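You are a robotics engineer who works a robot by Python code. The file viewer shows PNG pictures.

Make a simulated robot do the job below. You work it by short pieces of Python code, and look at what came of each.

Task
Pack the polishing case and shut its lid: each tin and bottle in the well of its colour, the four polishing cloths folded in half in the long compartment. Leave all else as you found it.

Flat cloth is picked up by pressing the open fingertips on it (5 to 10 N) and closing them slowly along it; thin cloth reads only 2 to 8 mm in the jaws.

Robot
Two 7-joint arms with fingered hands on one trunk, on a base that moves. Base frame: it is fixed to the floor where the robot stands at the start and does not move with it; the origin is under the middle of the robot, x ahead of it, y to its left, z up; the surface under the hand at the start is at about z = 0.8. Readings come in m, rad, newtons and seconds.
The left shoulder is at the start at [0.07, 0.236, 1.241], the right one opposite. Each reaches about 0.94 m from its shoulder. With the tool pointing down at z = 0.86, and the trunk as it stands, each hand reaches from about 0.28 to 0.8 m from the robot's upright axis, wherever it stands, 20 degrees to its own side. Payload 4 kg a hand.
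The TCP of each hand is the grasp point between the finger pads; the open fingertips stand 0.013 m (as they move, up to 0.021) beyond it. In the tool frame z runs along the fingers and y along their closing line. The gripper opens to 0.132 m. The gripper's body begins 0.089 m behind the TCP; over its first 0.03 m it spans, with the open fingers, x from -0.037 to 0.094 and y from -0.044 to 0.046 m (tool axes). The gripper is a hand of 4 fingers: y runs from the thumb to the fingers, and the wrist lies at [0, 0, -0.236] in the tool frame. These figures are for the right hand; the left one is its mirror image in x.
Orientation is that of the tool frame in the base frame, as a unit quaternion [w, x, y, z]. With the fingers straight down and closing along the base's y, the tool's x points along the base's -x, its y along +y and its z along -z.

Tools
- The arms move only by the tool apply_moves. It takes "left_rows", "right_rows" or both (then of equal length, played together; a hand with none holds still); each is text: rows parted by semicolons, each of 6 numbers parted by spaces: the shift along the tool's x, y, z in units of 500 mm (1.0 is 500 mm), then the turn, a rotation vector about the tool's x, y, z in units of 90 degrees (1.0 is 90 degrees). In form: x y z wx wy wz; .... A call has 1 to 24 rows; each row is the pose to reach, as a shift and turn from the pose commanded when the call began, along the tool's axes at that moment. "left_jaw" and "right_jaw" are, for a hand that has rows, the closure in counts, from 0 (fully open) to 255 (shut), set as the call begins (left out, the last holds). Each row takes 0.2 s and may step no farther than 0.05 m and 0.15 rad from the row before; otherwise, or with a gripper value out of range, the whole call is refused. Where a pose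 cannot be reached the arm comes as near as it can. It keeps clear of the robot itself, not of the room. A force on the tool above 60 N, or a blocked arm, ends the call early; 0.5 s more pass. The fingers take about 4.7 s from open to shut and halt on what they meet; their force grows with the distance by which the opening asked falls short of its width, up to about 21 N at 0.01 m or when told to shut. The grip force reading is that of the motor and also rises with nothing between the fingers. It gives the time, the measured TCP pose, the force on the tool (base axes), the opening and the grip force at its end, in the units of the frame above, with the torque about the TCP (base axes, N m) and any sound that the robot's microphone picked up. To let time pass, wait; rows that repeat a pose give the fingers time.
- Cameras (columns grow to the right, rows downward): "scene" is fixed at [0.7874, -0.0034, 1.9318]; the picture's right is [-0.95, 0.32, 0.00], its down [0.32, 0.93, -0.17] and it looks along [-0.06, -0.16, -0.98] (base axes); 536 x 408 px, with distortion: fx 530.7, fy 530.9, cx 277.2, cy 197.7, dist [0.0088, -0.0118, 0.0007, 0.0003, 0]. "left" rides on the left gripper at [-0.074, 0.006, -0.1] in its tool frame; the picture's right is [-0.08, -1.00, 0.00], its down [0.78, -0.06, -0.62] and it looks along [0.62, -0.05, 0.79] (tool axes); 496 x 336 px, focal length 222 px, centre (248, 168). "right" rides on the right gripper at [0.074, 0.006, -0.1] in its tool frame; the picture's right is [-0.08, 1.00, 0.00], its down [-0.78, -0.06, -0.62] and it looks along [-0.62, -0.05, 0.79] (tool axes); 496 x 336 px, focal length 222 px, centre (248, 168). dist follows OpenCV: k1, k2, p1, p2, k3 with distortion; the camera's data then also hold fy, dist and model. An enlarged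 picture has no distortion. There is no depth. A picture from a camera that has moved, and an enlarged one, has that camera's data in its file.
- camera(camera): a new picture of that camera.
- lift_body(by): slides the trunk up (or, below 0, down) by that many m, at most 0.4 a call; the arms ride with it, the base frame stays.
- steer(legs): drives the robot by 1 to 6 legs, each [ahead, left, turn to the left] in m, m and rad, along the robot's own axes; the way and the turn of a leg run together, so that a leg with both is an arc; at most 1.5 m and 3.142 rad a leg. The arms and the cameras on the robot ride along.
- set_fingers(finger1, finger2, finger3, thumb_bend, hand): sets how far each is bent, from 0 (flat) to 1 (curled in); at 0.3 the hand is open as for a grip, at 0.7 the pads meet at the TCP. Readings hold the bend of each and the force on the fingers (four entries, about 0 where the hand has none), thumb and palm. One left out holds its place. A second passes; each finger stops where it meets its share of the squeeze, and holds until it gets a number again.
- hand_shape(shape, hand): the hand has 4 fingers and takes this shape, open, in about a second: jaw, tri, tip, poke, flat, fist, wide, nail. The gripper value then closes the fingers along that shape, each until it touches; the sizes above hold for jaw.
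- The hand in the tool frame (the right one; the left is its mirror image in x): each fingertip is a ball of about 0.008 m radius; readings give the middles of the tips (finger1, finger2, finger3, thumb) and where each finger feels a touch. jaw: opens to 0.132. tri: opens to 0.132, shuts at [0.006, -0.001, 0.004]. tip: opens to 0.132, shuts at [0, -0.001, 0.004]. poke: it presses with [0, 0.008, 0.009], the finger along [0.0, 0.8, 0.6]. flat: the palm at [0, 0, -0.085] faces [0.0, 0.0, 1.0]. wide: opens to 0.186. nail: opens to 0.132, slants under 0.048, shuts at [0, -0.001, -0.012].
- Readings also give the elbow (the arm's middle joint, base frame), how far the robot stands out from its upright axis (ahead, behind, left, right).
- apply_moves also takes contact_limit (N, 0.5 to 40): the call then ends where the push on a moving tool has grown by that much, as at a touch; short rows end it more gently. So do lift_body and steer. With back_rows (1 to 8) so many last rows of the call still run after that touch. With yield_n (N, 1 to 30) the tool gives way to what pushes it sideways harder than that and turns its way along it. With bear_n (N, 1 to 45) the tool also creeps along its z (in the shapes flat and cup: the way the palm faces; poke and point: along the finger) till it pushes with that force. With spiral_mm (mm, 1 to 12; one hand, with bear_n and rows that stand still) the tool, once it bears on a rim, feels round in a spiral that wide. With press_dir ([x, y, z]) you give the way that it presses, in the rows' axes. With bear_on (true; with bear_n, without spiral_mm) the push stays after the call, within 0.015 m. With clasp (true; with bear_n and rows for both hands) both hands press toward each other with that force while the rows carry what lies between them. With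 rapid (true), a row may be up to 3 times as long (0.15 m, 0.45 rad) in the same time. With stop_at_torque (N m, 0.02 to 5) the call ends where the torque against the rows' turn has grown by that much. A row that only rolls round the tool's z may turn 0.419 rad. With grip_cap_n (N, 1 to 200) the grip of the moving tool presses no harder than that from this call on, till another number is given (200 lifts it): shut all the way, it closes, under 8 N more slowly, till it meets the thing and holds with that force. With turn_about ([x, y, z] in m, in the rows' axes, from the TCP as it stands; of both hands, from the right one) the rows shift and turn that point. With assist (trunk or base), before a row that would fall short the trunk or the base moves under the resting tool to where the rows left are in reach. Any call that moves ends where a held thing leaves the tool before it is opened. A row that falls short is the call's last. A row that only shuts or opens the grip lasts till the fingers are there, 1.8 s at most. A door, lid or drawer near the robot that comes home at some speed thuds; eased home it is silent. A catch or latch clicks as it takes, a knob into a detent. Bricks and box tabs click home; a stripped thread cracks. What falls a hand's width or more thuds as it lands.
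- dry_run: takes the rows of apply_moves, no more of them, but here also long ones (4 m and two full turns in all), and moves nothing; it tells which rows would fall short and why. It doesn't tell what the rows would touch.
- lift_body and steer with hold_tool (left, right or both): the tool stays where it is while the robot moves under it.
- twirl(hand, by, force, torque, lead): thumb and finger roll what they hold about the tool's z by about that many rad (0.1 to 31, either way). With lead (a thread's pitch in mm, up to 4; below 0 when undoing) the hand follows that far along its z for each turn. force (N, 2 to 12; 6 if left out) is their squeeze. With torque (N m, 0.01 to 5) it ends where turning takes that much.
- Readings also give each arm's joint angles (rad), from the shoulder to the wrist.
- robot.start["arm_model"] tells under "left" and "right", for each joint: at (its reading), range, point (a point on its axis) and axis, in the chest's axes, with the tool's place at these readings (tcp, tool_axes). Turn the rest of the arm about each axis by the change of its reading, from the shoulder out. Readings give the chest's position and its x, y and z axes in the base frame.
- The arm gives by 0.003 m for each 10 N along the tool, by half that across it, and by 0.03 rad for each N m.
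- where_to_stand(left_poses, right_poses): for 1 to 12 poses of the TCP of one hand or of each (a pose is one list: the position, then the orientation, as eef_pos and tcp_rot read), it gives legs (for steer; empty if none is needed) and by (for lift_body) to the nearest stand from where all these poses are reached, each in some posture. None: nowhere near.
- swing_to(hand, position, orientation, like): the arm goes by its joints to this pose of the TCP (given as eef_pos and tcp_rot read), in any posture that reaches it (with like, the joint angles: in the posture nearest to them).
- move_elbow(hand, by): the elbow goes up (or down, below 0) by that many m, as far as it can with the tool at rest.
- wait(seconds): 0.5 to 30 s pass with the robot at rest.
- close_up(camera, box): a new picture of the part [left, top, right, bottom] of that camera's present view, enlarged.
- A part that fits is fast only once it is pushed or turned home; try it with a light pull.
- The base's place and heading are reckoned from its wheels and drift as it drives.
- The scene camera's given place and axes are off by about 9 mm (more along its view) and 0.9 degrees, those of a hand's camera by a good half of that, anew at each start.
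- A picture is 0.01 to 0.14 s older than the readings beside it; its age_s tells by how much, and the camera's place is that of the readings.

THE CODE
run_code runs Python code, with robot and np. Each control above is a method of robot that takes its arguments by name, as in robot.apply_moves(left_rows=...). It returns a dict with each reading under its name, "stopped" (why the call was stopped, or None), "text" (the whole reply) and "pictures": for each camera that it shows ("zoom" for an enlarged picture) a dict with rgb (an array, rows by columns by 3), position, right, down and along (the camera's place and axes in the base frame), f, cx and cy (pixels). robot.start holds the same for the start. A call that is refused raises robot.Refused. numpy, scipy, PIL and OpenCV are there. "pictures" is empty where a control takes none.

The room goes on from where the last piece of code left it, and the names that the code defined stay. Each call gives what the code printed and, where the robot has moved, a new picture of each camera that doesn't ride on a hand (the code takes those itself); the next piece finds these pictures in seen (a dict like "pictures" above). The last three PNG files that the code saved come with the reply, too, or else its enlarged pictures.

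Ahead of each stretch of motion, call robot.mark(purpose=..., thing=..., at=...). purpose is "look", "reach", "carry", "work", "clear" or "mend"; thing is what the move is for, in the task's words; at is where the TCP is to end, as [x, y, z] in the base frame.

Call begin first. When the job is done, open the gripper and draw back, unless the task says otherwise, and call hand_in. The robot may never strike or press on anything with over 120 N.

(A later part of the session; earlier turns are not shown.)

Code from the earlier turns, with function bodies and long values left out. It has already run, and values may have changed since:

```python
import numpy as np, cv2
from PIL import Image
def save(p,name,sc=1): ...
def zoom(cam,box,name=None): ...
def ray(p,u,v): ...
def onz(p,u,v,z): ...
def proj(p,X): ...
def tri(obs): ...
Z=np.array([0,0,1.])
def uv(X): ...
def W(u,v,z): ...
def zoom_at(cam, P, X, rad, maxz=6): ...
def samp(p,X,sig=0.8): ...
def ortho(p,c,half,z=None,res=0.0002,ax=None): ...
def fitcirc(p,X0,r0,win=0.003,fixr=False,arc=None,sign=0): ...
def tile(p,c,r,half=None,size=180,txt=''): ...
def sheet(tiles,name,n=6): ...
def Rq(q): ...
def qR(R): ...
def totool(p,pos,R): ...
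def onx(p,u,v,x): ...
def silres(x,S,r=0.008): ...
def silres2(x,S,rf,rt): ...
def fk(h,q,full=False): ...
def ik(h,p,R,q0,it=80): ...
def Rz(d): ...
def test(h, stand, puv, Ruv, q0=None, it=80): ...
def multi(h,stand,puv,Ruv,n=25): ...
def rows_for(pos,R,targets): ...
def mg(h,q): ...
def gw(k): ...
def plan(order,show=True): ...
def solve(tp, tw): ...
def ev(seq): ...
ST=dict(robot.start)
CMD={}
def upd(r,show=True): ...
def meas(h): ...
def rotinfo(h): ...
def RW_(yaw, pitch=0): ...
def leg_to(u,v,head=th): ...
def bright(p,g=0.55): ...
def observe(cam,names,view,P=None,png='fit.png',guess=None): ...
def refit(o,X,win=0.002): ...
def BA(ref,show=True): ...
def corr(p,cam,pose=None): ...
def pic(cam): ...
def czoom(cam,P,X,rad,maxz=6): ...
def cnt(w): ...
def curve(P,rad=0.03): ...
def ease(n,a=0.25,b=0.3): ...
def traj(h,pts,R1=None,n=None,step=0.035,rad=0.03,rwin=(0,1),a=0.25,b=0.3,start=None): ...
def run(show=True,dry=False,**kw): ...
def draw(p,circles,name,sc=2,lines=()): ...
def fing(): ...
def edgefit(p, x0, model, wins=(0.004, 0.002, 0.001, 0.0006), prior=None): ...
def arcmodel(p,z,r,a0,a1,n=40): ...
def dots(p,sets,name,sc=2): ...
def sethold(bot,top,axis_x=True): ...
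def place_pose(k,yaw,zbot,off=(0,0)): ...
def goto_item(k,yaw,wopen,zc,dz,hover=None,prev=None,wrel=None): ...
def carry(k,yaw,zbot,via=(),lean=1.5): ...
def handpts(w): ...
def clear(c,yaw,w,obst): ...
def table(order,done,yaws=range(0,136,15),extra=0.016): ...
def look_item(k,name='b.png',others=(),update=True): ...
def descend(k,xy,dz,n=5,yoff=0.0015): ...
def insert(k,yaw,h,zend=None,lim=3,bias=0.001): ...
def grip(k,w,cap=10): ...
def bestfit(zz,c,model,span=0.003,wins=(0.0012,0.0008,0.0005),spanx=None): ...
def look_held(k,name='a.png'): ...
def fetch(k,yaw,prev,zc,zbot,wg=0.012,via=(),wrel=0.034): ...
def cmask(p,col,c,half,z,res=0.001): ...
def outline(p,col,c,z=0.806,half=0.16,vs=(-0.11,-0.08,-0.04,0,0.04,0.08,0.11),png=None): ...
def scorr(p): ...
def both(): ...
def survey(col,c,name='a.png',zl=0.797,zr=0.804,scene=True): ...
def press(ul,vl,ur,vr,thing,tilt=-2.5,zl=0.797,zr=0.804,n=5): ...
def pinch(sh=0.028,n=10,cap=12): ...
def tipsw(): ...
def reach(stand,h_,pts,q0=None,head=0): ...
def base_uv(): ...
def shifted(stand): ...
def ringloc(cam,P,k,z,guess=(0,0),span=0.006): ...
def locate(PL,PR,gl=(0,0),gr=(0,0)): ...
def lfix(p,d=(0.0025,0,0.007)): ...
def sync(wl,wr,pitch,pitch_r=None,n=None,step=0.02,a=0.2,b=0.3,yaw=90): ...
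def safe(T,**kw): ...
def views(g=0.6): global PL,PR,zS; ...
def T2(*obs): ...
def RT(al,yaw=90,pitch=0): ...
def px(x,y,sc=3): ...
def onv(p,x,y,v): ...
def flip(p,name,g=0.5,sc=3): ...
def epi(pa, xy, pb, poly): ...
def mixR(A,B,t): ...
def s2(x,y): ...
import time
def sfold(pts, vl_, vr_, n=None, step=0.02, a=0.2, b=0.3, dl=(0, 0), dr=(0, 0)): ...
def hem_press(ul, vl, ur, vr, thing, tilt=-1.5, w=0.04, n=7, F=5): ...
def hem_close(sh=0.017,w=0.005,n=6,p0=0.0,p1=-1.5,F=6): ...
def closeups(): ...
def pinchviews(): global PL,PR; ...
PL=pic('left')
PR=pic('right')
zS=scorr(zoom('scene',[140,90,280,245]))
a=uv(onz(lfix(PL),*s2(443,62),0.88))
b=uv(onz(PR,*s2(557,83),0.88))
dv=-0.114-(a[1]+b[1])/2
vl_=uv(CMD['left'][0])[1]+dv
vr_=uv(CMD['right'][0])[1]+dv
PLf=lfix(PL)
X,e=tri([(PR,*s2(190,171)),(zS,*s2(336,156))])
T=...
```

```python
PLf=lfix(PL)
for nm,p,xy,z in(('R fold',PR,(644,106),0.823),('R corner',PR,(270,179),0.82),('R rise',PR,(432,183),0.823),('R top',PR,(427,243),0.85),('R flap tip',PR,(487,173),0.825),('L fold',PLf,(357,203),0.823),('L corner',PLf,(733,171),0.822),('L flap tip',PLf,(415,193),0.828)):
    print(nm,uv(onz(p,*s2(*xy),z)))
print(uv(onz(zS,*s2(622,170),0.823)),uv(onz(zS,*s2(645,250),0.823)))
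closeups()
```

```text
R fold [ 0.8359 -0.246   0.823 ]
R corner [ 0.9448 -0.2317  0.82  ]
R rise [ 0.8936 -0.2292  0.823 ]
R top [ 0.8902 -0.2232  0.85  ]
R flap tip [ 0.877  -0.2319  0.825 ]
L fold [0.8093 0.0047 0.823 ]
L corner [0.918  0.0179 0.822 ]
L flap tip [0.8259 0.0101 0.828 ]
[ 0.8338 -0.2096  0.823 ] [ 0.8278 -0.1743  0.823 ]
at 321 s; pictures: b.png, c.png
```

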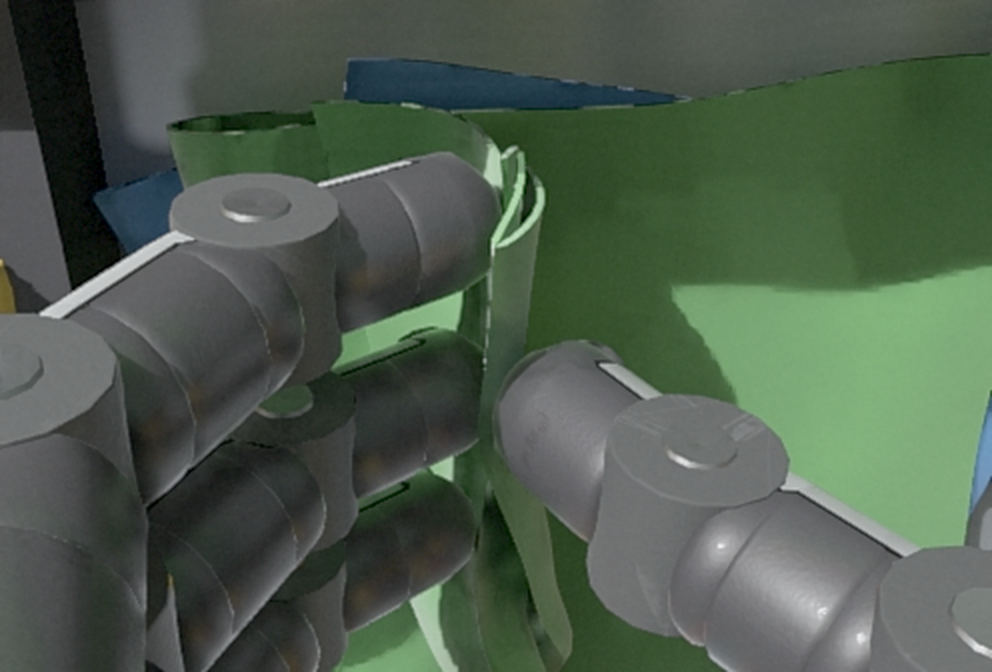

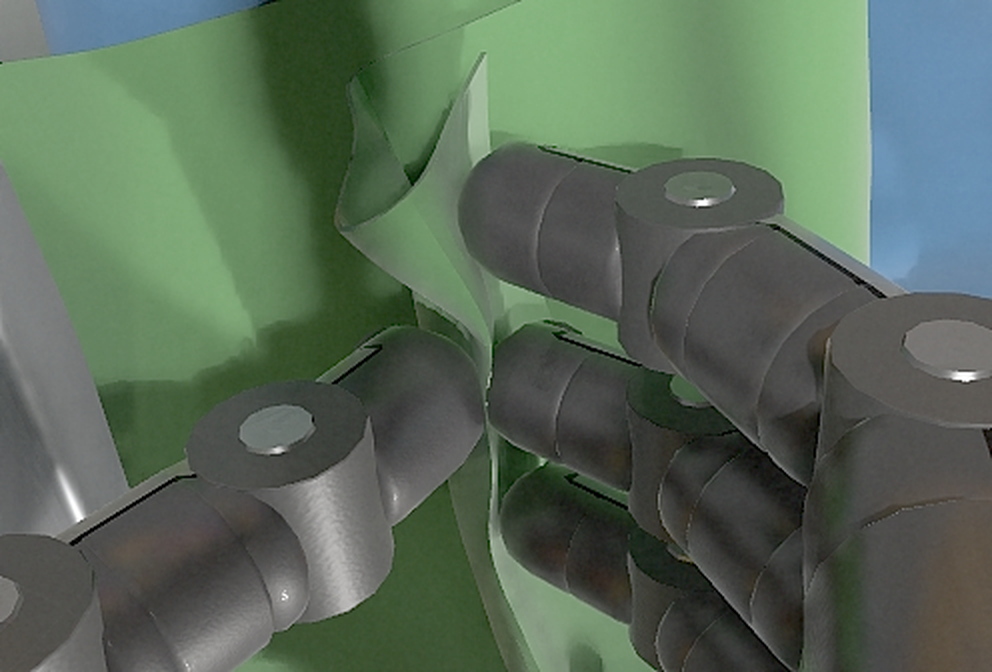

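```python
robot.mark(purpose='work',thing='green polishing cloth',at=list(W(0.864,-0.198,0.85)))
T=sync([(0.8335,-0.025,0.843)],[(0.864,-0.198,0.851)],[3],n=4)
safe(T)
PL=pic('left'); PR=pic('right'); save(bright(PL,0.65),'b.png',2); save(bright(PR,0.65),'c.png',2)
```

```text
left [ 0.8341 -0.0242  0.8427] F [0.4, 0.2, 0.1] w 0.0143 g 0.0 ff [0.0, 0.1, 0.0, 0.0, 0.1, 0.0]
   right [ 0.8644 -0.1964  0.8519] F [-0.9, 0.4, 0.6] w 0.0133 g 0.1 ff [0.0, 0.0, 0.0, 0.1, 0.0, 0.0]
None 321.8
at 322 s; pictures: scene, b.png, c.png
```

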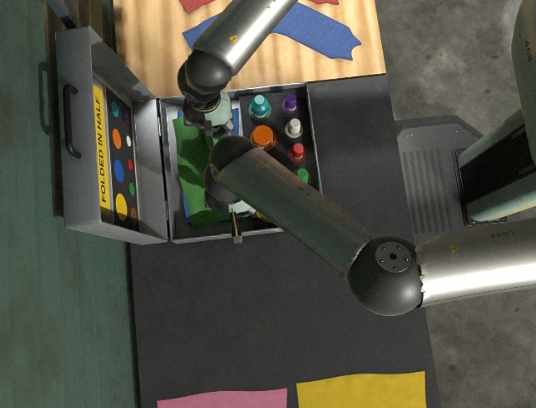

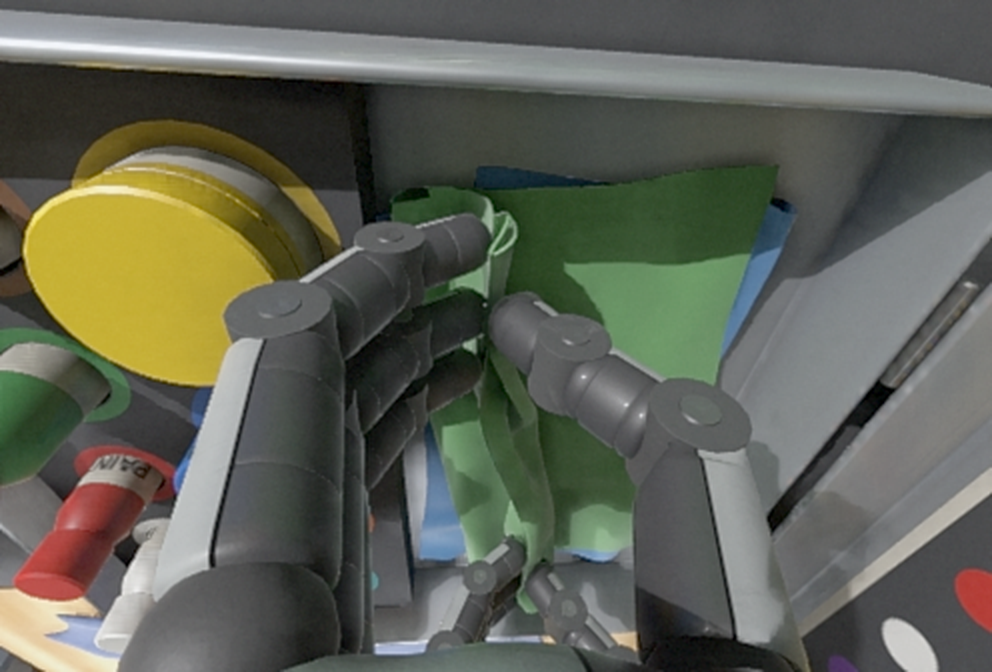

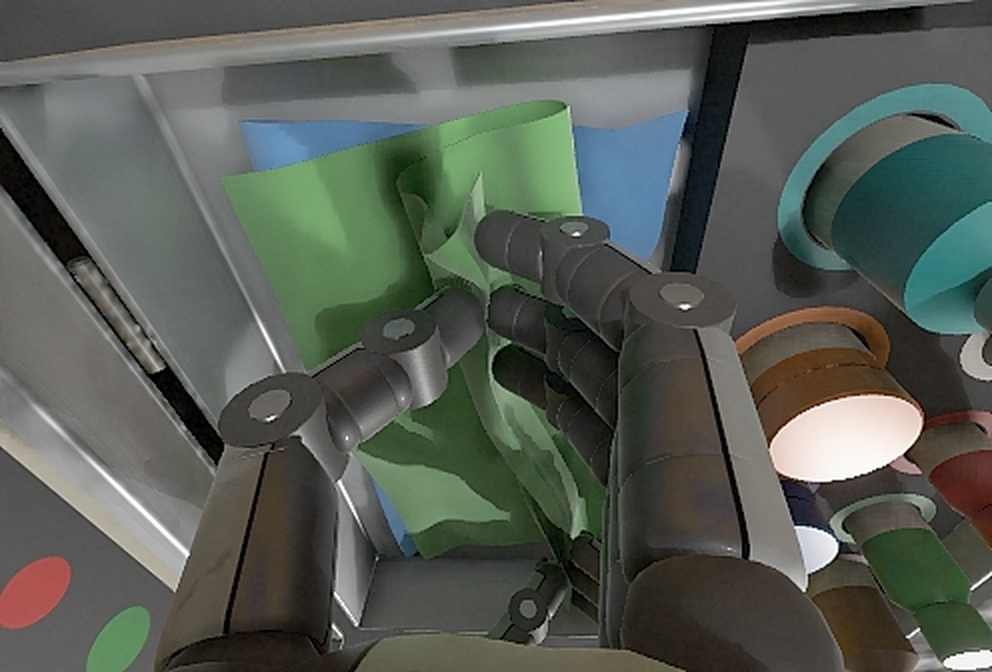

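```python
def simfold(cases,T=5.0,dt=1.2e-4,N=44,snap=()):
    # each case: L, ell, mu, path=[(x,h,pitch_deg)] followed at even speed, x forward (+u); returns the node positions
    B=len(cases); L=np.array([c['L'] for c in cases])[:,None]; ds=L/N
    Bn=9.81*np.array([c['ell'] for c in cases])[:,None]**3; mu=np.array([c['mu'] for c in cases])[:,None]
    n=int(T/dt); tt=np.linspace(0,1,400); P=[]
    for c in cases:
        p=np.array(c['path'],float); s_=np.r_[0,np.cumsum(np.linalg.norm(np.diff(p[:,:2],axis=0),axis=1)+1e-6)]
        P.append(np.stack([np.interp(np.clip(tt*1.15,0,1)*s_[-1],s_,p[:,k]) for k in range(3)],-1))
    P=np.array(P); X=(P[:,0,0]+1j*P[:,0,1])[:,None]-1j*ds*np.arange(N+1); Vv=np.zeros_like(X); EA=350.; out=[]
    for i in range(n):
        f=i/n*399; k=int(f); w=f-k; p=P[:,k]*(1-w)+P[:,k+1]*w; a=np.radians(p[:,2])
        X[:,0]=p[:,0]+1j*p[:,1]; X[:,1]=X[:,0]+ds[:,0]*(np.sin(a)-1j*np.cos(a))
        E=np.diff(X,axis=1); l=np.abs(E); t=E/l; Fs=EA*(l/ds-1)*t
        M=Bn/ds*np.angle(t[:,1:]/t[:,:-1]); Q=np.zeros_like(l); Q[:,1:]+=M; Q[:,:-1]-=M
        G=Fs+Q*1j*t/l; F=np.zeros_like(X); F[:,:-1]+=G; F[:,1:]-=G
        Vv+=dt*(F/ds-9.81j-6*Vv); Vv[:,1:-1]+=0.01*(Vv[:,2:]+Vv[:,:-2]-2*Vv[:,1:-1])*0.1
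        pen=np.maximum(0,-(X.imag/dt+Vv.imag)); vx=Vv.real
        Vv=np.sign(vx)*np.maximum(0,np.abs(vx)-mu*pen)+1j*(Vv.imag+pen); Vv[:,:2]=0
        X+=dt*Vv
    return X
def plotX(Xs,name,x0=0.78,labels=None):
    im=np.full((160*len(Xs),900,3),255,np.uint8)
    for j,X in enumerate(Xs):
        q=np.stack([(X.real-x0)*4000,160*j+150-X.imag*4000],-1).astype(np.int32); cv2.polylines(im,[q],False,(0,0,0),1)
        if labels: cv2.putText(im,labels[j],(5,160*j+20),0,0.5,(200,0,0),1)
    Image.fromarray(im).save(name)
gp=[(0.94,0.24,16),(0.937,0.222,16),(0.931,0.204,15),(0.909,0.184,12),(0.868,0.146,6),(0.816,0.095,0),(0.842,0.072,1),(0.867,0.043,3),(0.881,0.025,5)]
bp=[(0.828,0.263,0),(0.833,0.242,0),(0.854,0.219,3),(0.894,0.179,10),(0.949,0.123,18),(0.92,0.104,13),(0.884,0.072,6),(0.856,0.042,0),(0.843,0.025,0)]
cases=[dict(L=0.214,ell=e,mu=0.8,path=gp) for e in(0.011,0.014,0.017,0.021)]+[dict(L=0.236,ell=e,mu=0.5,path=bp) for e in(0.011,0.014,0.017,0.021)]
t_=time.time(); Xs=simfold(cases,T=4.0); print(time.time()-t_)
lab=[f"ell {c['ell']} hem {X[-1].real:.3f} xmin {X.real.min():.3f} xmax {X.real.max():.3f}" for c,X in zip(cases,Xs)]; print('\n'.join(lab)); plotX(Xs,'a.png',labels=lab)
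```

```text
2.5710933208465576
ell 0.011 hem 0.941 xmin 0.817 xmax 0.941
ell 0.014 hem 0.955 xmin 0.825 xmax 0.955
ell 0.017 hem 0.942 xmin 0.819 xmax 0.942
ell 0.021 hem 0.942 xmin 0.819 xmax 0.942
ell 0.011 hem 0.819 xmin 0.819 xmax 0.936
ell 0.014 hem 0.815 xmin 0.815 xmax 0.934
ell 0.017 hem 0.830 xmin 0.830 xmax 0.941
ell 0.021 hem 0.829 xmin 0.829 xmax 0.939
at 322 s; pictures: a.png
```

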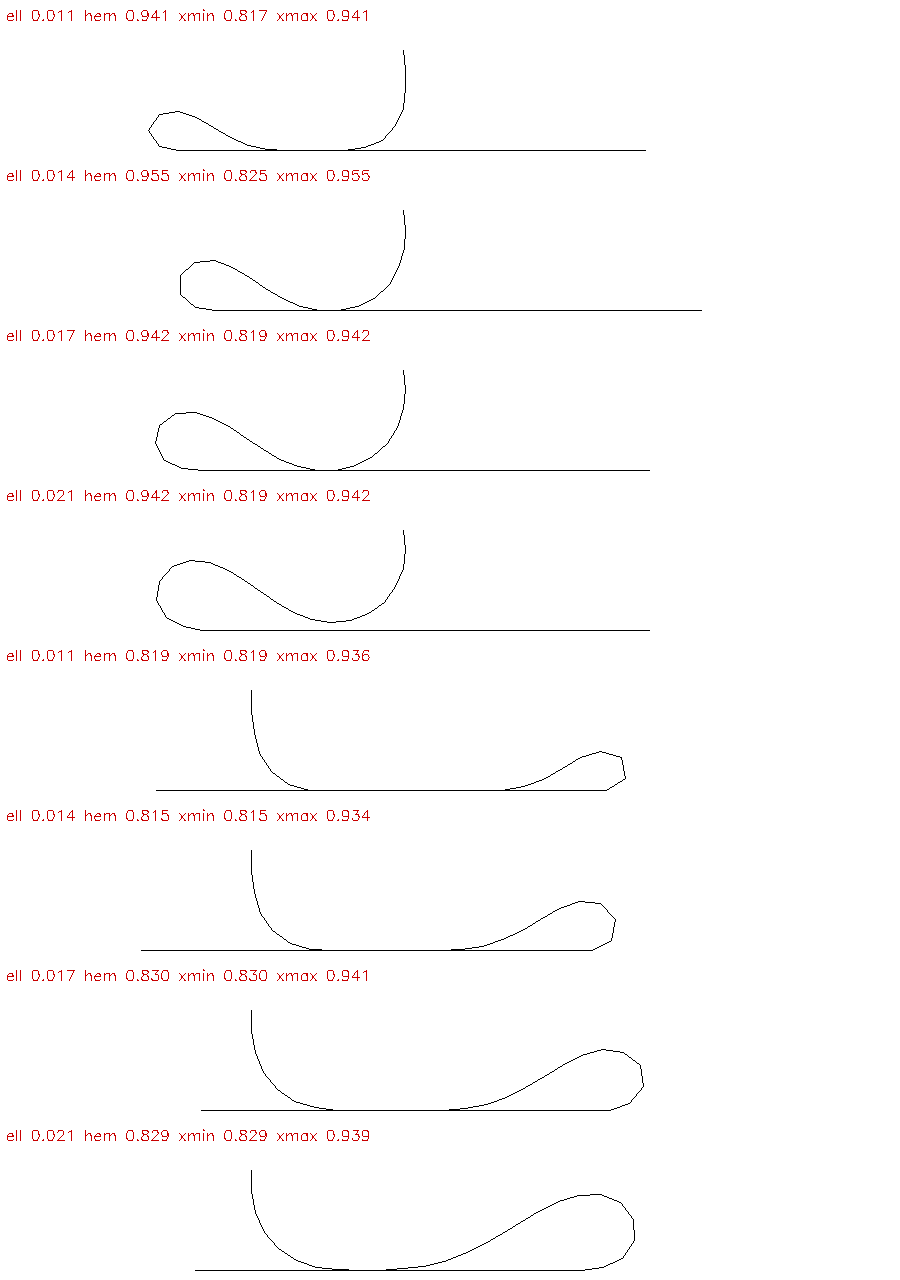

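```python
PLf=lfix(PL)
for nm,p,xy,z in(('R fold',PR,(570,106),0.823),('R fold2',PR,(581,200),0.823),('R corner',PR,(222,177),0.82),('L fold',PLf,(391,203),0.823),('L corner',PLf,(779,166),0.822)):
    print(nm,uv(onz(p,*s2(*xy),z)))
gl=[(u-0.001,h-0.02,p) for u,h,p in gp[:6]]+[(0.827,0.06,1),(0.841,0.04,3),(0.85,0.025,5),(0.836,0.029,3)]
gr=gp+[(0.864,0.03,3)]
cases=[dict(L=0.202,ell=0.014,mu=0.8,path=gp),dict(L=0.202,ell=0.014,mu=0.8,path=gr),dict(L=0.202,ell=0.014,mu=0.8,path=gr+[(0.835,0.07,0),(0.812,0.078,0),(0.825,0.055,0),(0.858,0.028,3)]),
       dict(L=0.18,ell=0.014,mu=0.8,path=gl[:-1]),dict(L=0.18,ell=0.014,mu=0.8,path=gl),dict(L=0.18,ell=0.014,mu=0.8,path=gl+[(0.82,0.055,0),(0.806,0.058,0),(0.815,0.04,0),(0.83,0.028,3)])]
Xs=simfold(cases,T=7.0)
lab=[f"L {c['L']} hem {X[-1].real:.3f} xmin {X.real.min():.3f} bottom {X[-1].real-X.real.min():.3f}" for c,X in zip(cases,Xs)]; print('\n'.join(lab)); plotX(Xs,'a.png',labels=lab)
```

```text
R fold [ 0.8358 -0.2463  0.823 ]
R fold2 [ 0.8318 -0.2201  0.823 ]
R corner [ 0.9442 -0.2322  0.82  ]
L fold [0.803  0.0009 0.823 ]
L corner [0.9183 0.0175 0.822 ]
L 0.202 hem 0.933 xmin 0.821 bottom 0.113
L 0.202 hem 0.933 xmin 0.820 bottom 0.113
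L 0.202 hem 0.936 xmin 0.811 bottom 0.126
L 0.18 hem 0.931 xmin 0.810 bottom 0.121
L 0.18 hem 0.931 xmin 0.802 bottom 0.129
L 0.18 hem 0.931 xmin 0.799 bottom 0.133
at 322 s; pictures: a.png
```

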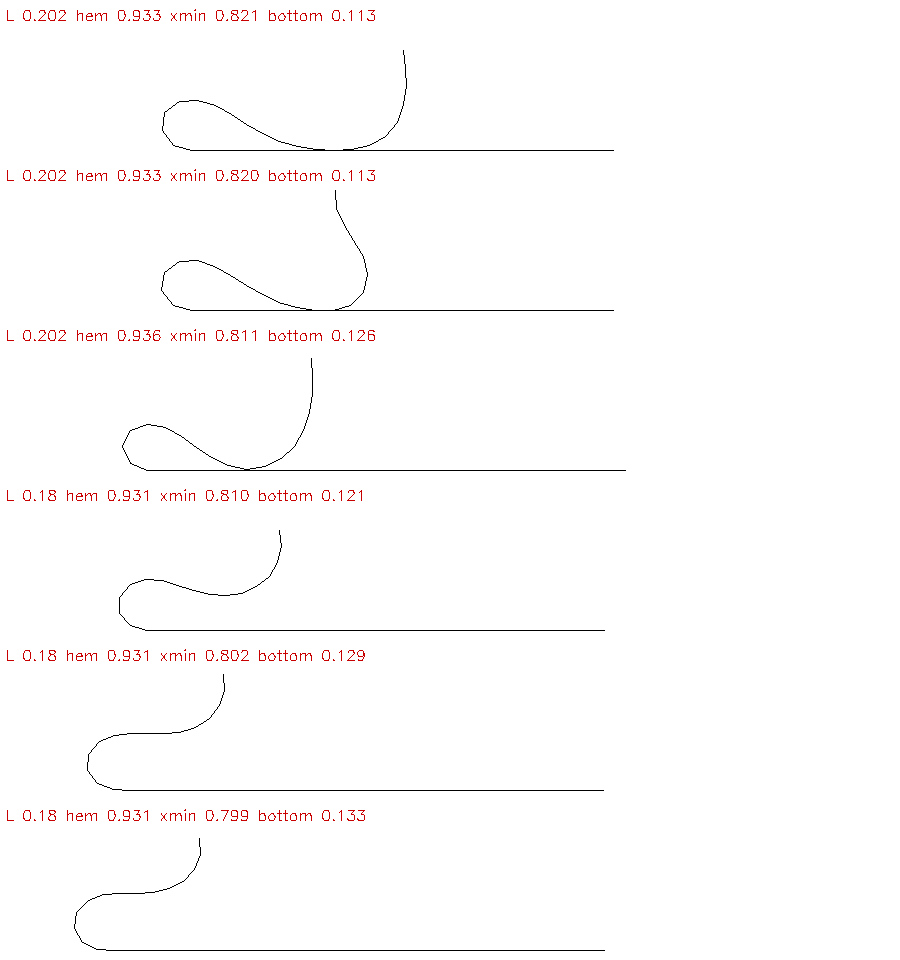

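```python
robot.mark(purpose='mend',thing='green polishing cloth',at=list(W(0.862,-0.197,0.848)))
T=sync([(0.831,-0.025,0.856),(0.821,-0.026,0.868),(0.812,-0.027,0.868),(0.82,-0.026,0.852),(0.8335,-0.0245,0.841)],
       [(0.861,-0.198,0.876),(0.842,-0.2,0.895),(0.822,-0.201,0.897),(0.834,-0.2,0.875),(0.861,-0.1975,0.848)],[2,1,0,1,3],step=0.016)
print(len(T['left']),max(np.linalg.norm(a[0]-b[0]+0.007*Z) for a,b in zip(T['left'],T['right']))); safe(T)
PL=pic('left'); PR=pic('right'); save(bright(PL,0.65),'b.png',2); save(bright(PR,0.65),'c.png',2)
```

```text
12 0.17638707568772663
   left [ 0.8339 -0.0233  0.8404] F [0.3, 0.5, -0.1] w 0.0143 g 0.1 ff [0.1, 0.1, 0.0, 0.0, 0.0, 0.0]
   right [ 0.8614 -0.1963  0.8487] F [-1.2, 0.4, 0.5] w 0.0133 g 0.2 ff [0.1, 0.1, 0.0, 0.1, 0.1, 0.0]
None 324.5
at 324 s; pictures: scene, b.png, c.png
```

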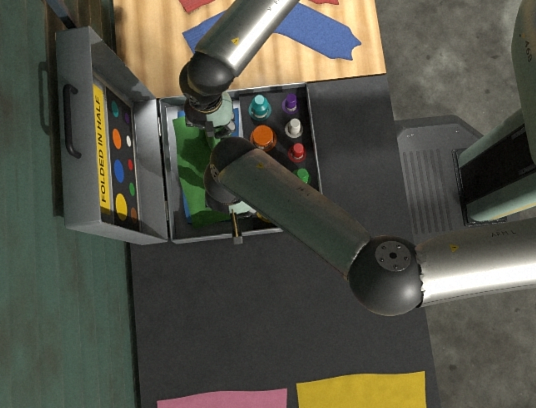

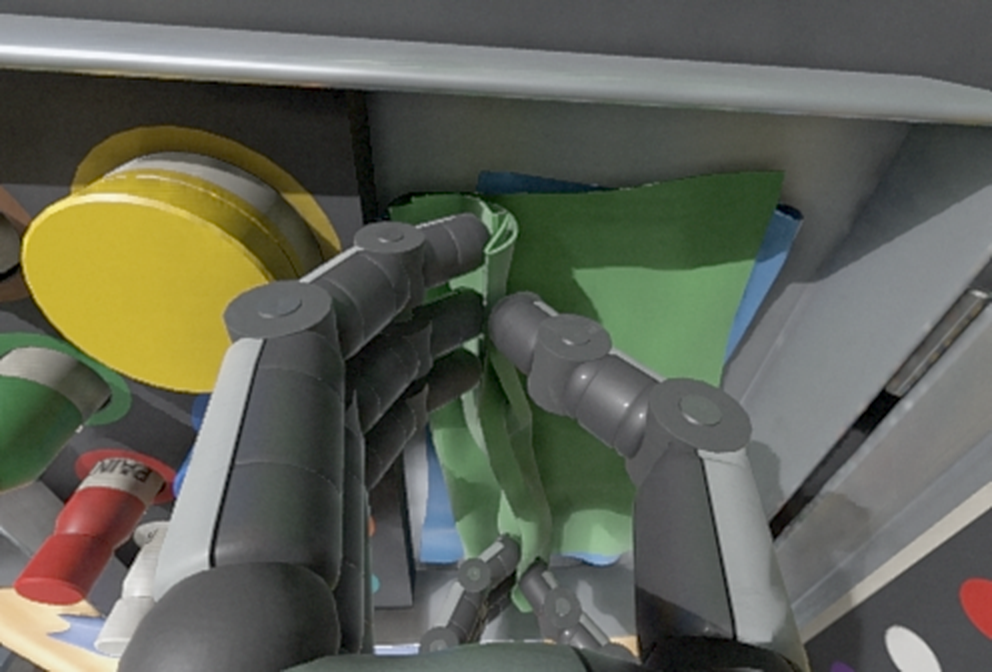

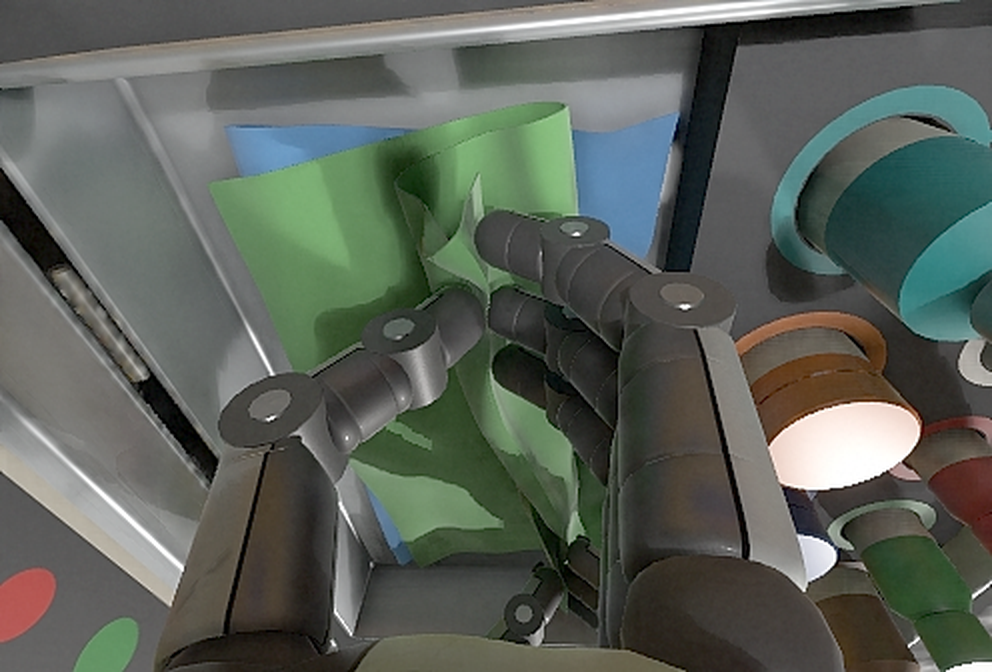

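```python
robot.mark(purpose='work',thing='green polishing cloth',at=list(W(0.93,-0.196,0.90)))
T=sync([(0.87,-0.023,0.843),(0.915,-0.022,0.847),(0.928,-0.022,0.865),(0.915,-0.022,0.92)],[(0.89,-0.196,0.851),(0.923,-0.196,0.854),(0.932,-0.196,0.872),(0.917,-0.196,0.927)],[9,16,17,12],step=0.016,a=0.3,b=0.2)
T={h_:[CMD[h_]]+t for h_,t in T.items()}
print(len(T['left'])); safe(T,left_jaw=cnt(0.028),right_jaw=cnt(0.028))
views(0.65)
```

```text
15
   left [ 0.9153 -0.0207  0.9198] F [0.3, 0.5, -0.1] w 0.0295 g 0.1 ff [0.0, 0.0, 0.0, 0.0, 0.0, 0.0]
   right [ 0.9173 -0.1947  0.9275] F [-1.0, 0.5, 0.7] w 0.0281 g 0.0 ff [0.0, 0.0, 0.0, 0.1, 0.1, 0.0]
None 328.2
at 328 s; pictures: scene, b.png, c.png, a.png
```

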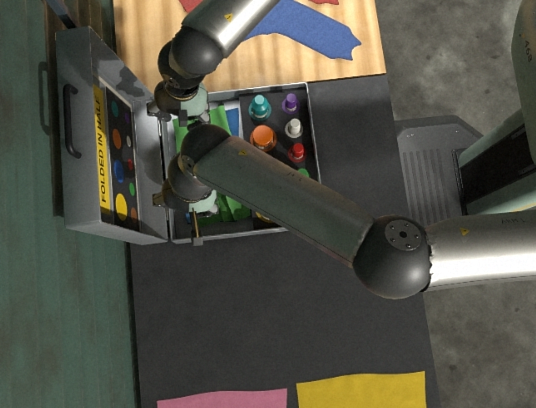

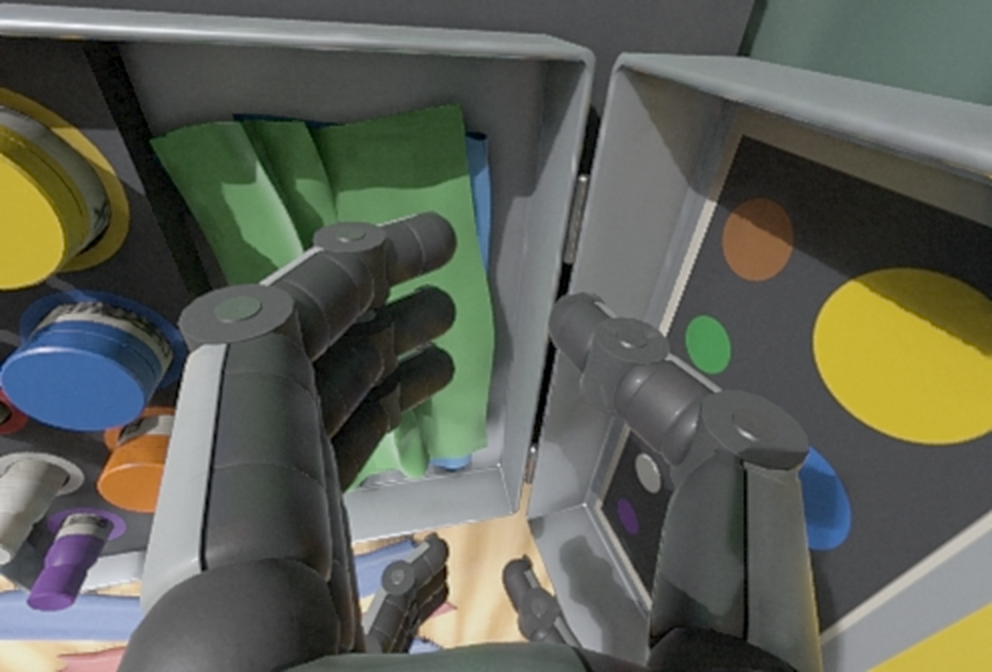

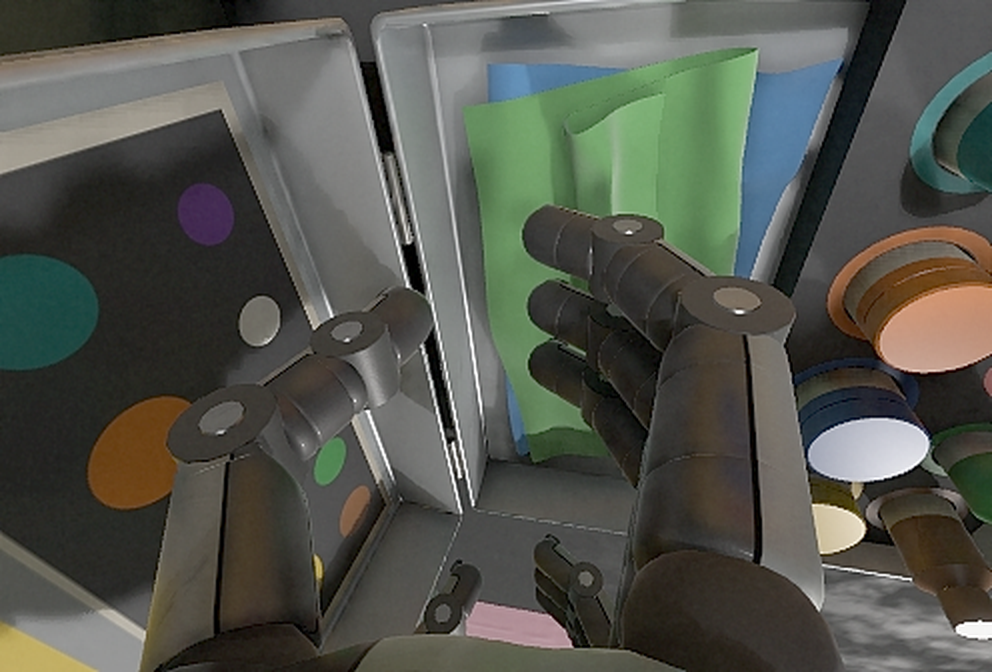

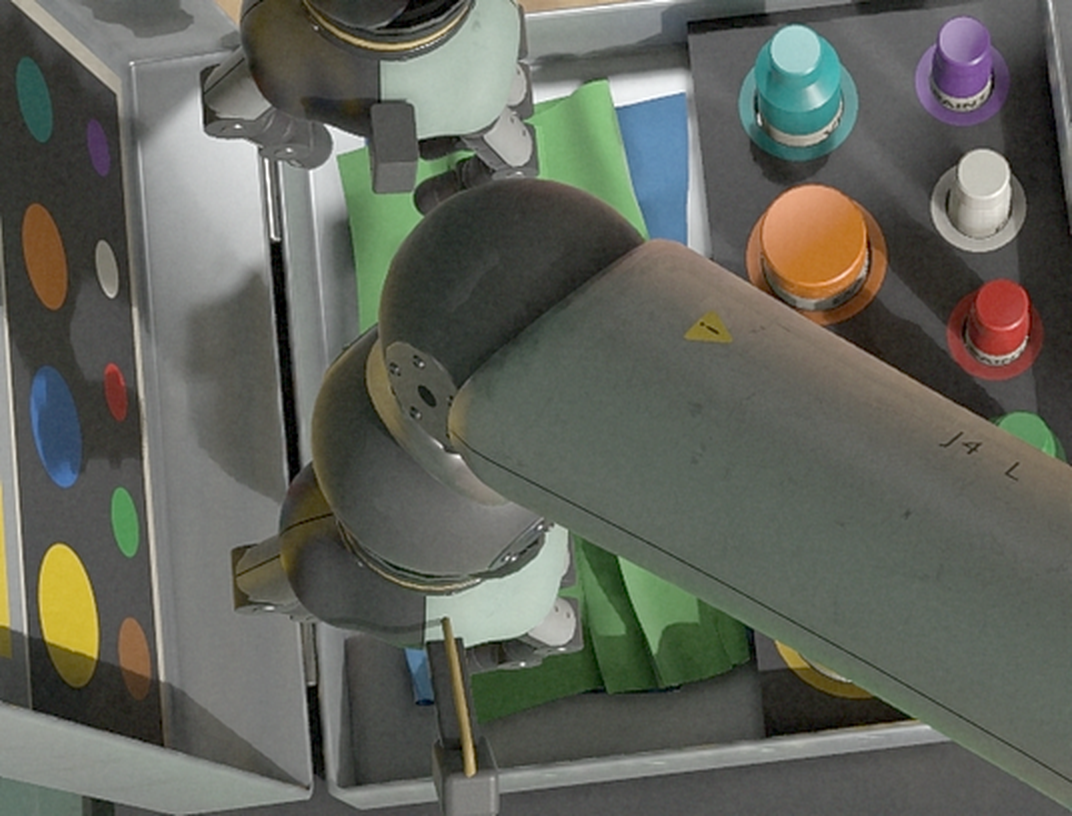

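```python
zL=corr(zoom('left',[70,40,260,150]),'left'); save(bright(zL,0.6),'b.png',2); zLf=lfix(zL)
zR=corr(zoom('right',[220,10,400,130]),'right'); save(bright(zR,0.9),'c.png',2)
def grid(p,c,half,res,g):
    im=ortho(bright(p,g),W(*c),half,res=res)
    for uu in np.arange(0.79,0.97,0.02): y=int((c[0]+half[0]-uu)/res); cv2.line(im,(0,y),(20,y),(255,255,0),1); cv2.putText(im,f'{uu:.2f}',(22,y+4),0,0.45,(255,255,0),1)
    for vv in np.arange(-0.28,0.06,0.02): x=int((c[1]+half[1]-vv)/res); cv2.line(im,(x,0),(x,12),(255,255,0),1); cv2.putText(im,f'{vv:.2f}',(x-18,26),0,0.4,(255,255,0),1)
    return im
Image.fromarray(np.hstack([grid(lfix(PL),(0.88,-0.035,0.823),(0.095,0.07),0.00025,0.6),grid(PR,(0.88,-0.195,0.823),(0.095,0.07),0.00025,0.9)])).save('a.png')
```

```text
at 328 s; pictures: b.png, c.png, a.png
```

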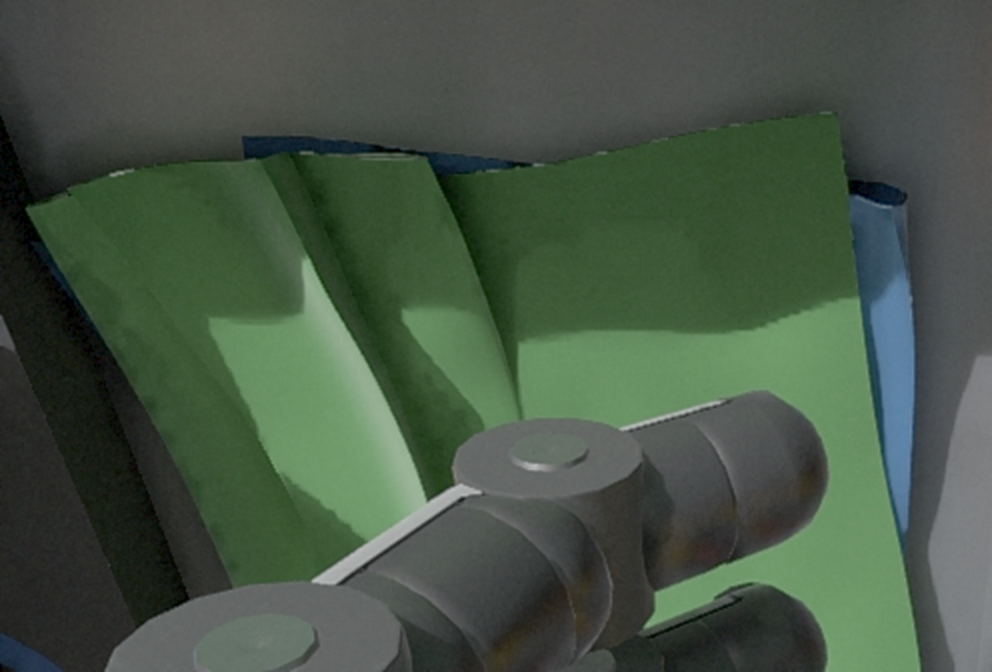

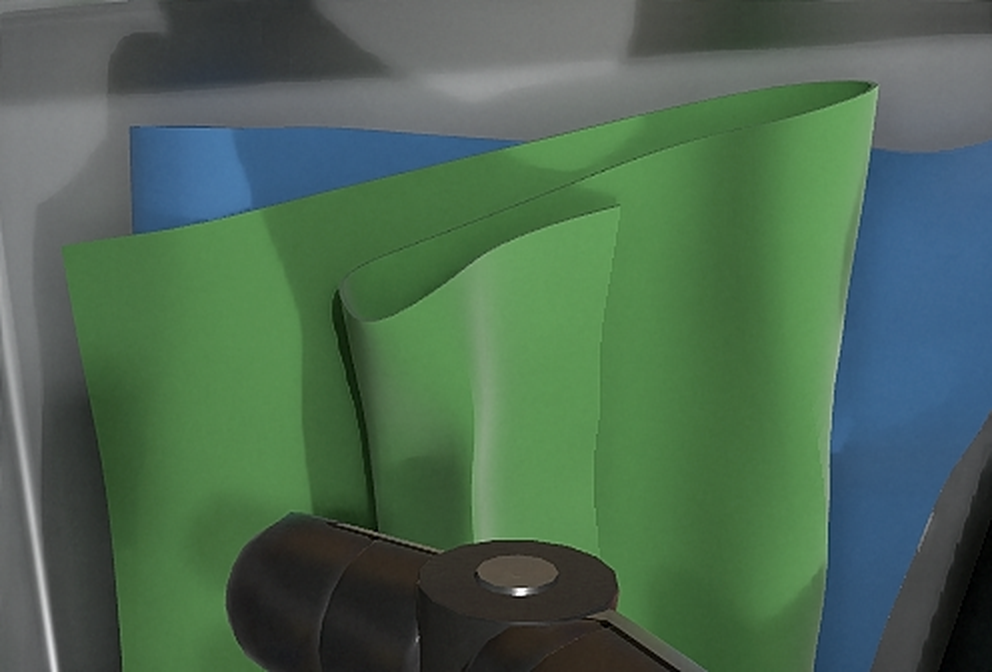

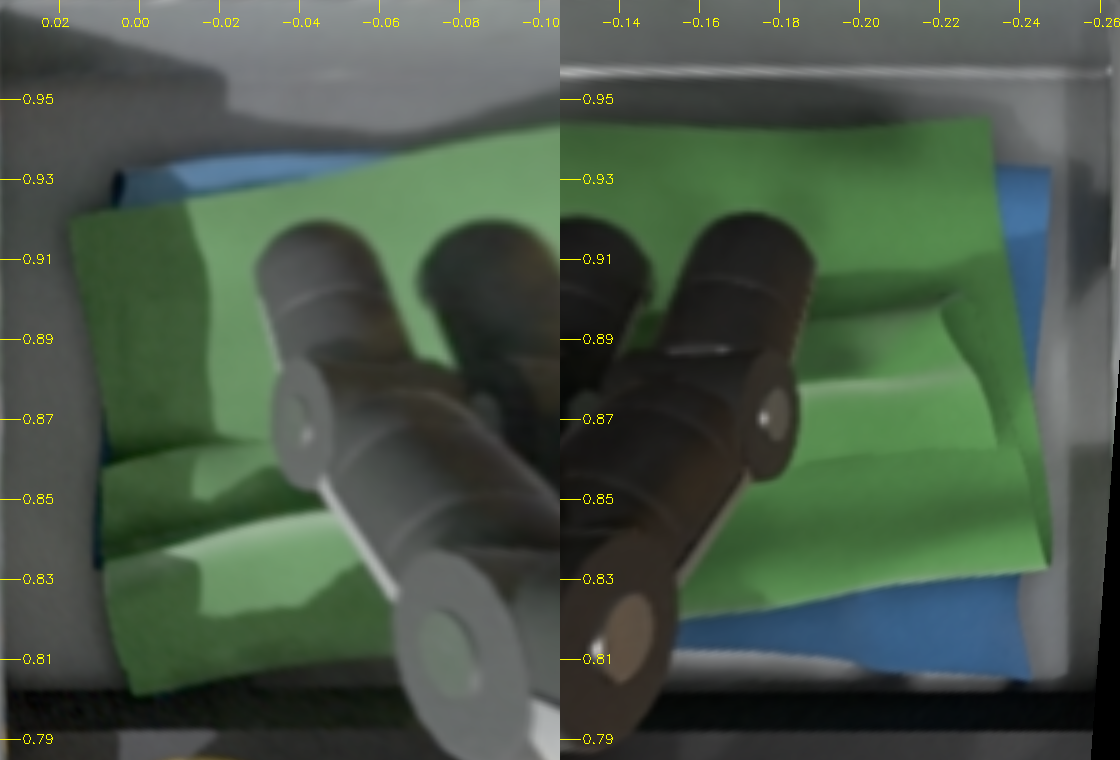

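```python
robot.mark(purpose='mend',thing='green polishing cloth',at=list(W(0.91,-0.19,0.85)))
for h_ in('left','right'):
    r=upd(robot.set_fingers(finger1=0.46,finger2=0.46,finger3=0.46,thumb_bend=0.92,hand=h_),False); print(r[h_+'_bend'],r[h_+'_fingertips'],r['stopped'])
PL=pic('left'); PR=pic('right'); save(bright(PL,0.65),'b.png',2); save(bright(PR,0.65),'c.png',2)
```

```text
[0.47, 0.47, 0.47, 0.85] [[-0.0228, 0.0459, 0.0052], [0.0, 0.0464, 0.0058], [0.0228, 0.0454, 0.0067], [0.0005, 0.0151, -0.0171]] None
[0.46, 0.46, 0.46, 0.92] [[0.0232, 0.0474, 0.0048], [0.0003, 0.0473, 0.0049], [-0.0229, 0.0473, 0.005], [0.0003, 0.0211, -0.0208]] None
at 330 s; pictures: scene, b.png, c.png
```

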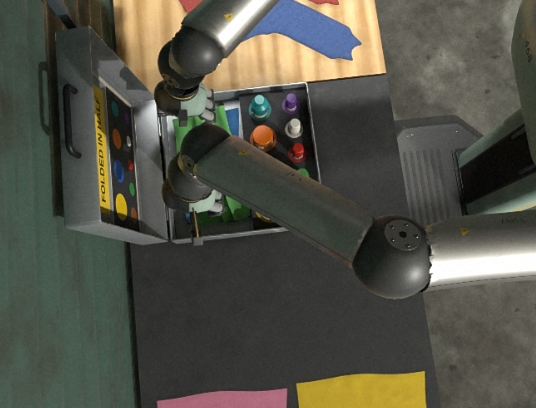

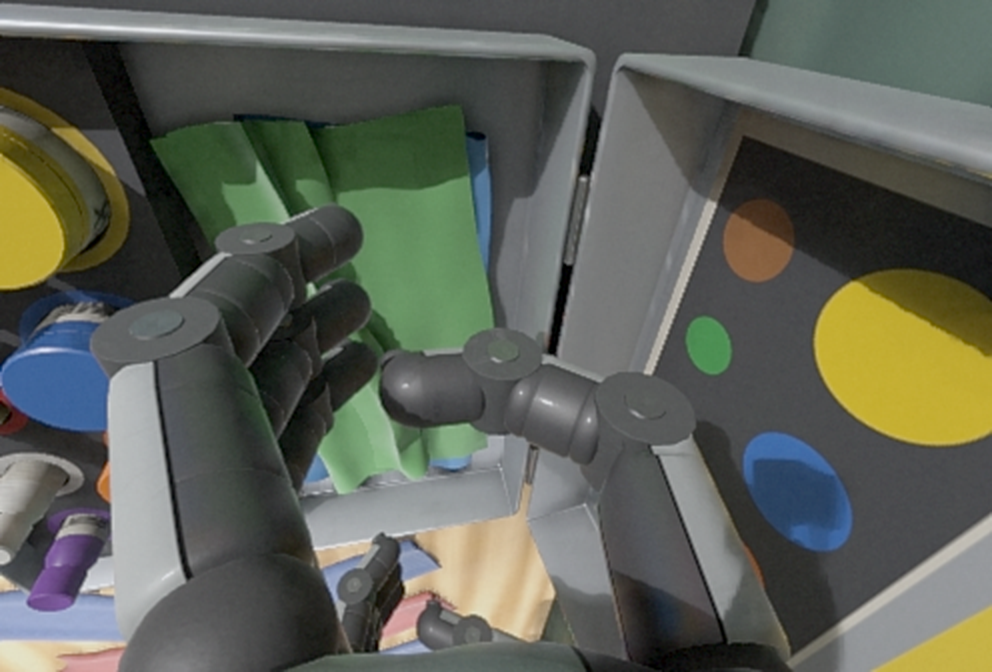

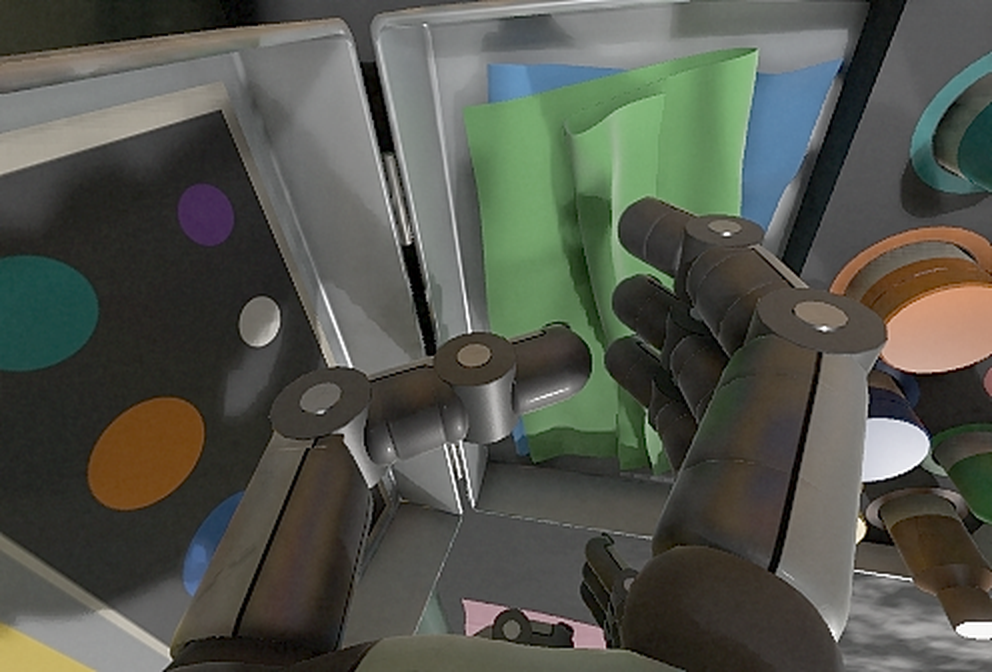

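```python
p_,R_=meas('right')
def intool(P,xy,x0,h_='right'):
    p_,R_=meas(h_); o,d=ray(P,*s2(*xy)); o=R_.T@(o-p_); d=R_.T@d; return o+d*(x0-o[0])/d[0]
KN={}
for nm,xy,x0 in(('DIP',(726,230),0.033),('PIP',(822,316),0.034),('tDIP',(475,355),0.011),('tIP',(320,398),0.012)):
    KN[nm]=intool(PR,xy,x0); print(nm,KN[nm])
def rel(y,z,pitch):
    a=np.radians(pitch); return np.array([-y*np.cos(a)+z*np.sin(a),-y*np.sin(a)-z*np.cos(a)])
for pt in(5,10,15,25,30): print(pt,{k:(rel(v[1],v[2],pt)-rel(0.047,0.005,pt)).round(3).tolist() for k,v in KN.items()})
print(base_uv(),ST['chest position'])
```

```text
DIP [ 0.033   0.0572 -0.0191]
PIP [ 0.034   0.0579 -0.0516]
tDIP [ 0.011   0.0031 -0.0284]
tIP [ 0.012  -0.0285 -0.0407]
5 {'DIP': [-0.012, 0.023], 'PIP': [-0.016, 0.055], 'tDIP': [0.041, 0.037], 'tIP': [0.071, 0.052]}
10 {'DIP': [-0.014, 0.022], 'PIP': [-0.021, 0.054], 'tDIP': [0.037, 0.041], 'tIP': [0.066, 0.058]}
15 {'DIP': [-0.016, 0.021], 'PIP': [-0.025, 0.052], 'tDIP': [0.034, 0.044], 'tIP': [0.061, 0.064]}
25 {'DIP': [-0.019, 0.018], 'PIP': [-0.034, 0.047], 'tDIP': [0.026, 0.049], 'tIP': [0.049, 0.073]}
30 {'DIP': [-0.021, 0.016], 'PIP': [-0.038, 0.044], 'tDIP': [0.021, 0.051], 'tIP': [0.043, 0.077]}
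[ 0.1985 -0.1013] [0.1766, -0.1418, 1.2359]
at 330 s; pictures: none, as the robot has not moved
```

```python
def tcp_for(uf,zf,pt,y=0.047,z=0.005): d=rel(y,z,pt); return uf-d[0],zf-d[1]
def brush(wl,wr,pl,pr,vl,vr,**kw):
    a=[(tcp_for(u,z,p)[0],vl,tcp_for(u,z,p)[1]-0.007) for (u,z),p in zip(wl,pl)]
    b=[(tcp_for(u,z,p)[0],vr,tcp_for(u,z,p)[1]) for (u,z),p in zip(wr,pr)]
    return sync(a,b,pl,pr,**kw)
T=brush([(0.832,0.865),(0.828,0.835)],[(0.869,0.865),(0.868,0.835)],[9,8],[13,13],-0.029,-0.197,step=0.022)
r=safe(T); f0={h_:np.array(r[h_+'_ft_force']) for h_ in T}; tipsw()
r=run(left=[CMD['left']]*4,right=[CMD['right']]*4,bear_n=1.5,show=False); both(); tipsw()
for h_ in T: print(h_,r[h_+'_ft_force']-f0[h_],r.get(h_+'_mean force'))
PL=pic('left'); PR=pic('right'); save(bright(PL,0.65),'b.png',2); save(bright(PR,0.65),'c.png',2)
```

```text
left [ 0.8736 -0.0282  0.8387] F [0.5, 0.2, -0.3] w 0.0361 g 0.2 ff [0.0, 0.0, 0.1, 0.1, 0.0, 0.1]
   right [ 0.9133 -0.196   0.8509] F [-1.0, 0.5, 0.7] w 0.0362 g 0.0 ff [0.0, 0.1, 0.0, 0.1, 0.0, 0.0]
None 332.2
left finger2 [ 0.8283 -0.0274  0.8275] thumb [ 0.8479 -0.0283  0.8672]
right finger2 [ 0.8672 -0.1965  0.8356] thumb [ 0.8864 -0.1968  0.8767]
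   left [ 0.8742 -0.0283  0.8362] F [0.4, 0.3, -0.2] w 0.036 g 0.0 ff [0.1, 0.0, 0.0, 0.0, 0.0, 0.0]
   right [ 0.9134 -0.1962  0.8505] F [-1.1, 0.5, 0.6] w 0.0363 g 0.1 ff [0.1, 0.1, 0.0, 0.0, 0.0, 0.0]
left finger2 [ 0.8288 -0.0275  0.825 ] thumb [ 0.8484 -0.0284  0.8647]
right finger2 [ 0.8673 -0.1966  0.8352] thumb [ 0.8866 -0.1969  0.8763]
left [-0.1  0.1  0.1] [0.44, 0.16, -0.06]
right [-0.1  0.  -0.1] [-1.03, 0.49, 0.61]
at 333 s; pictures: scene, b.png, c.png
```

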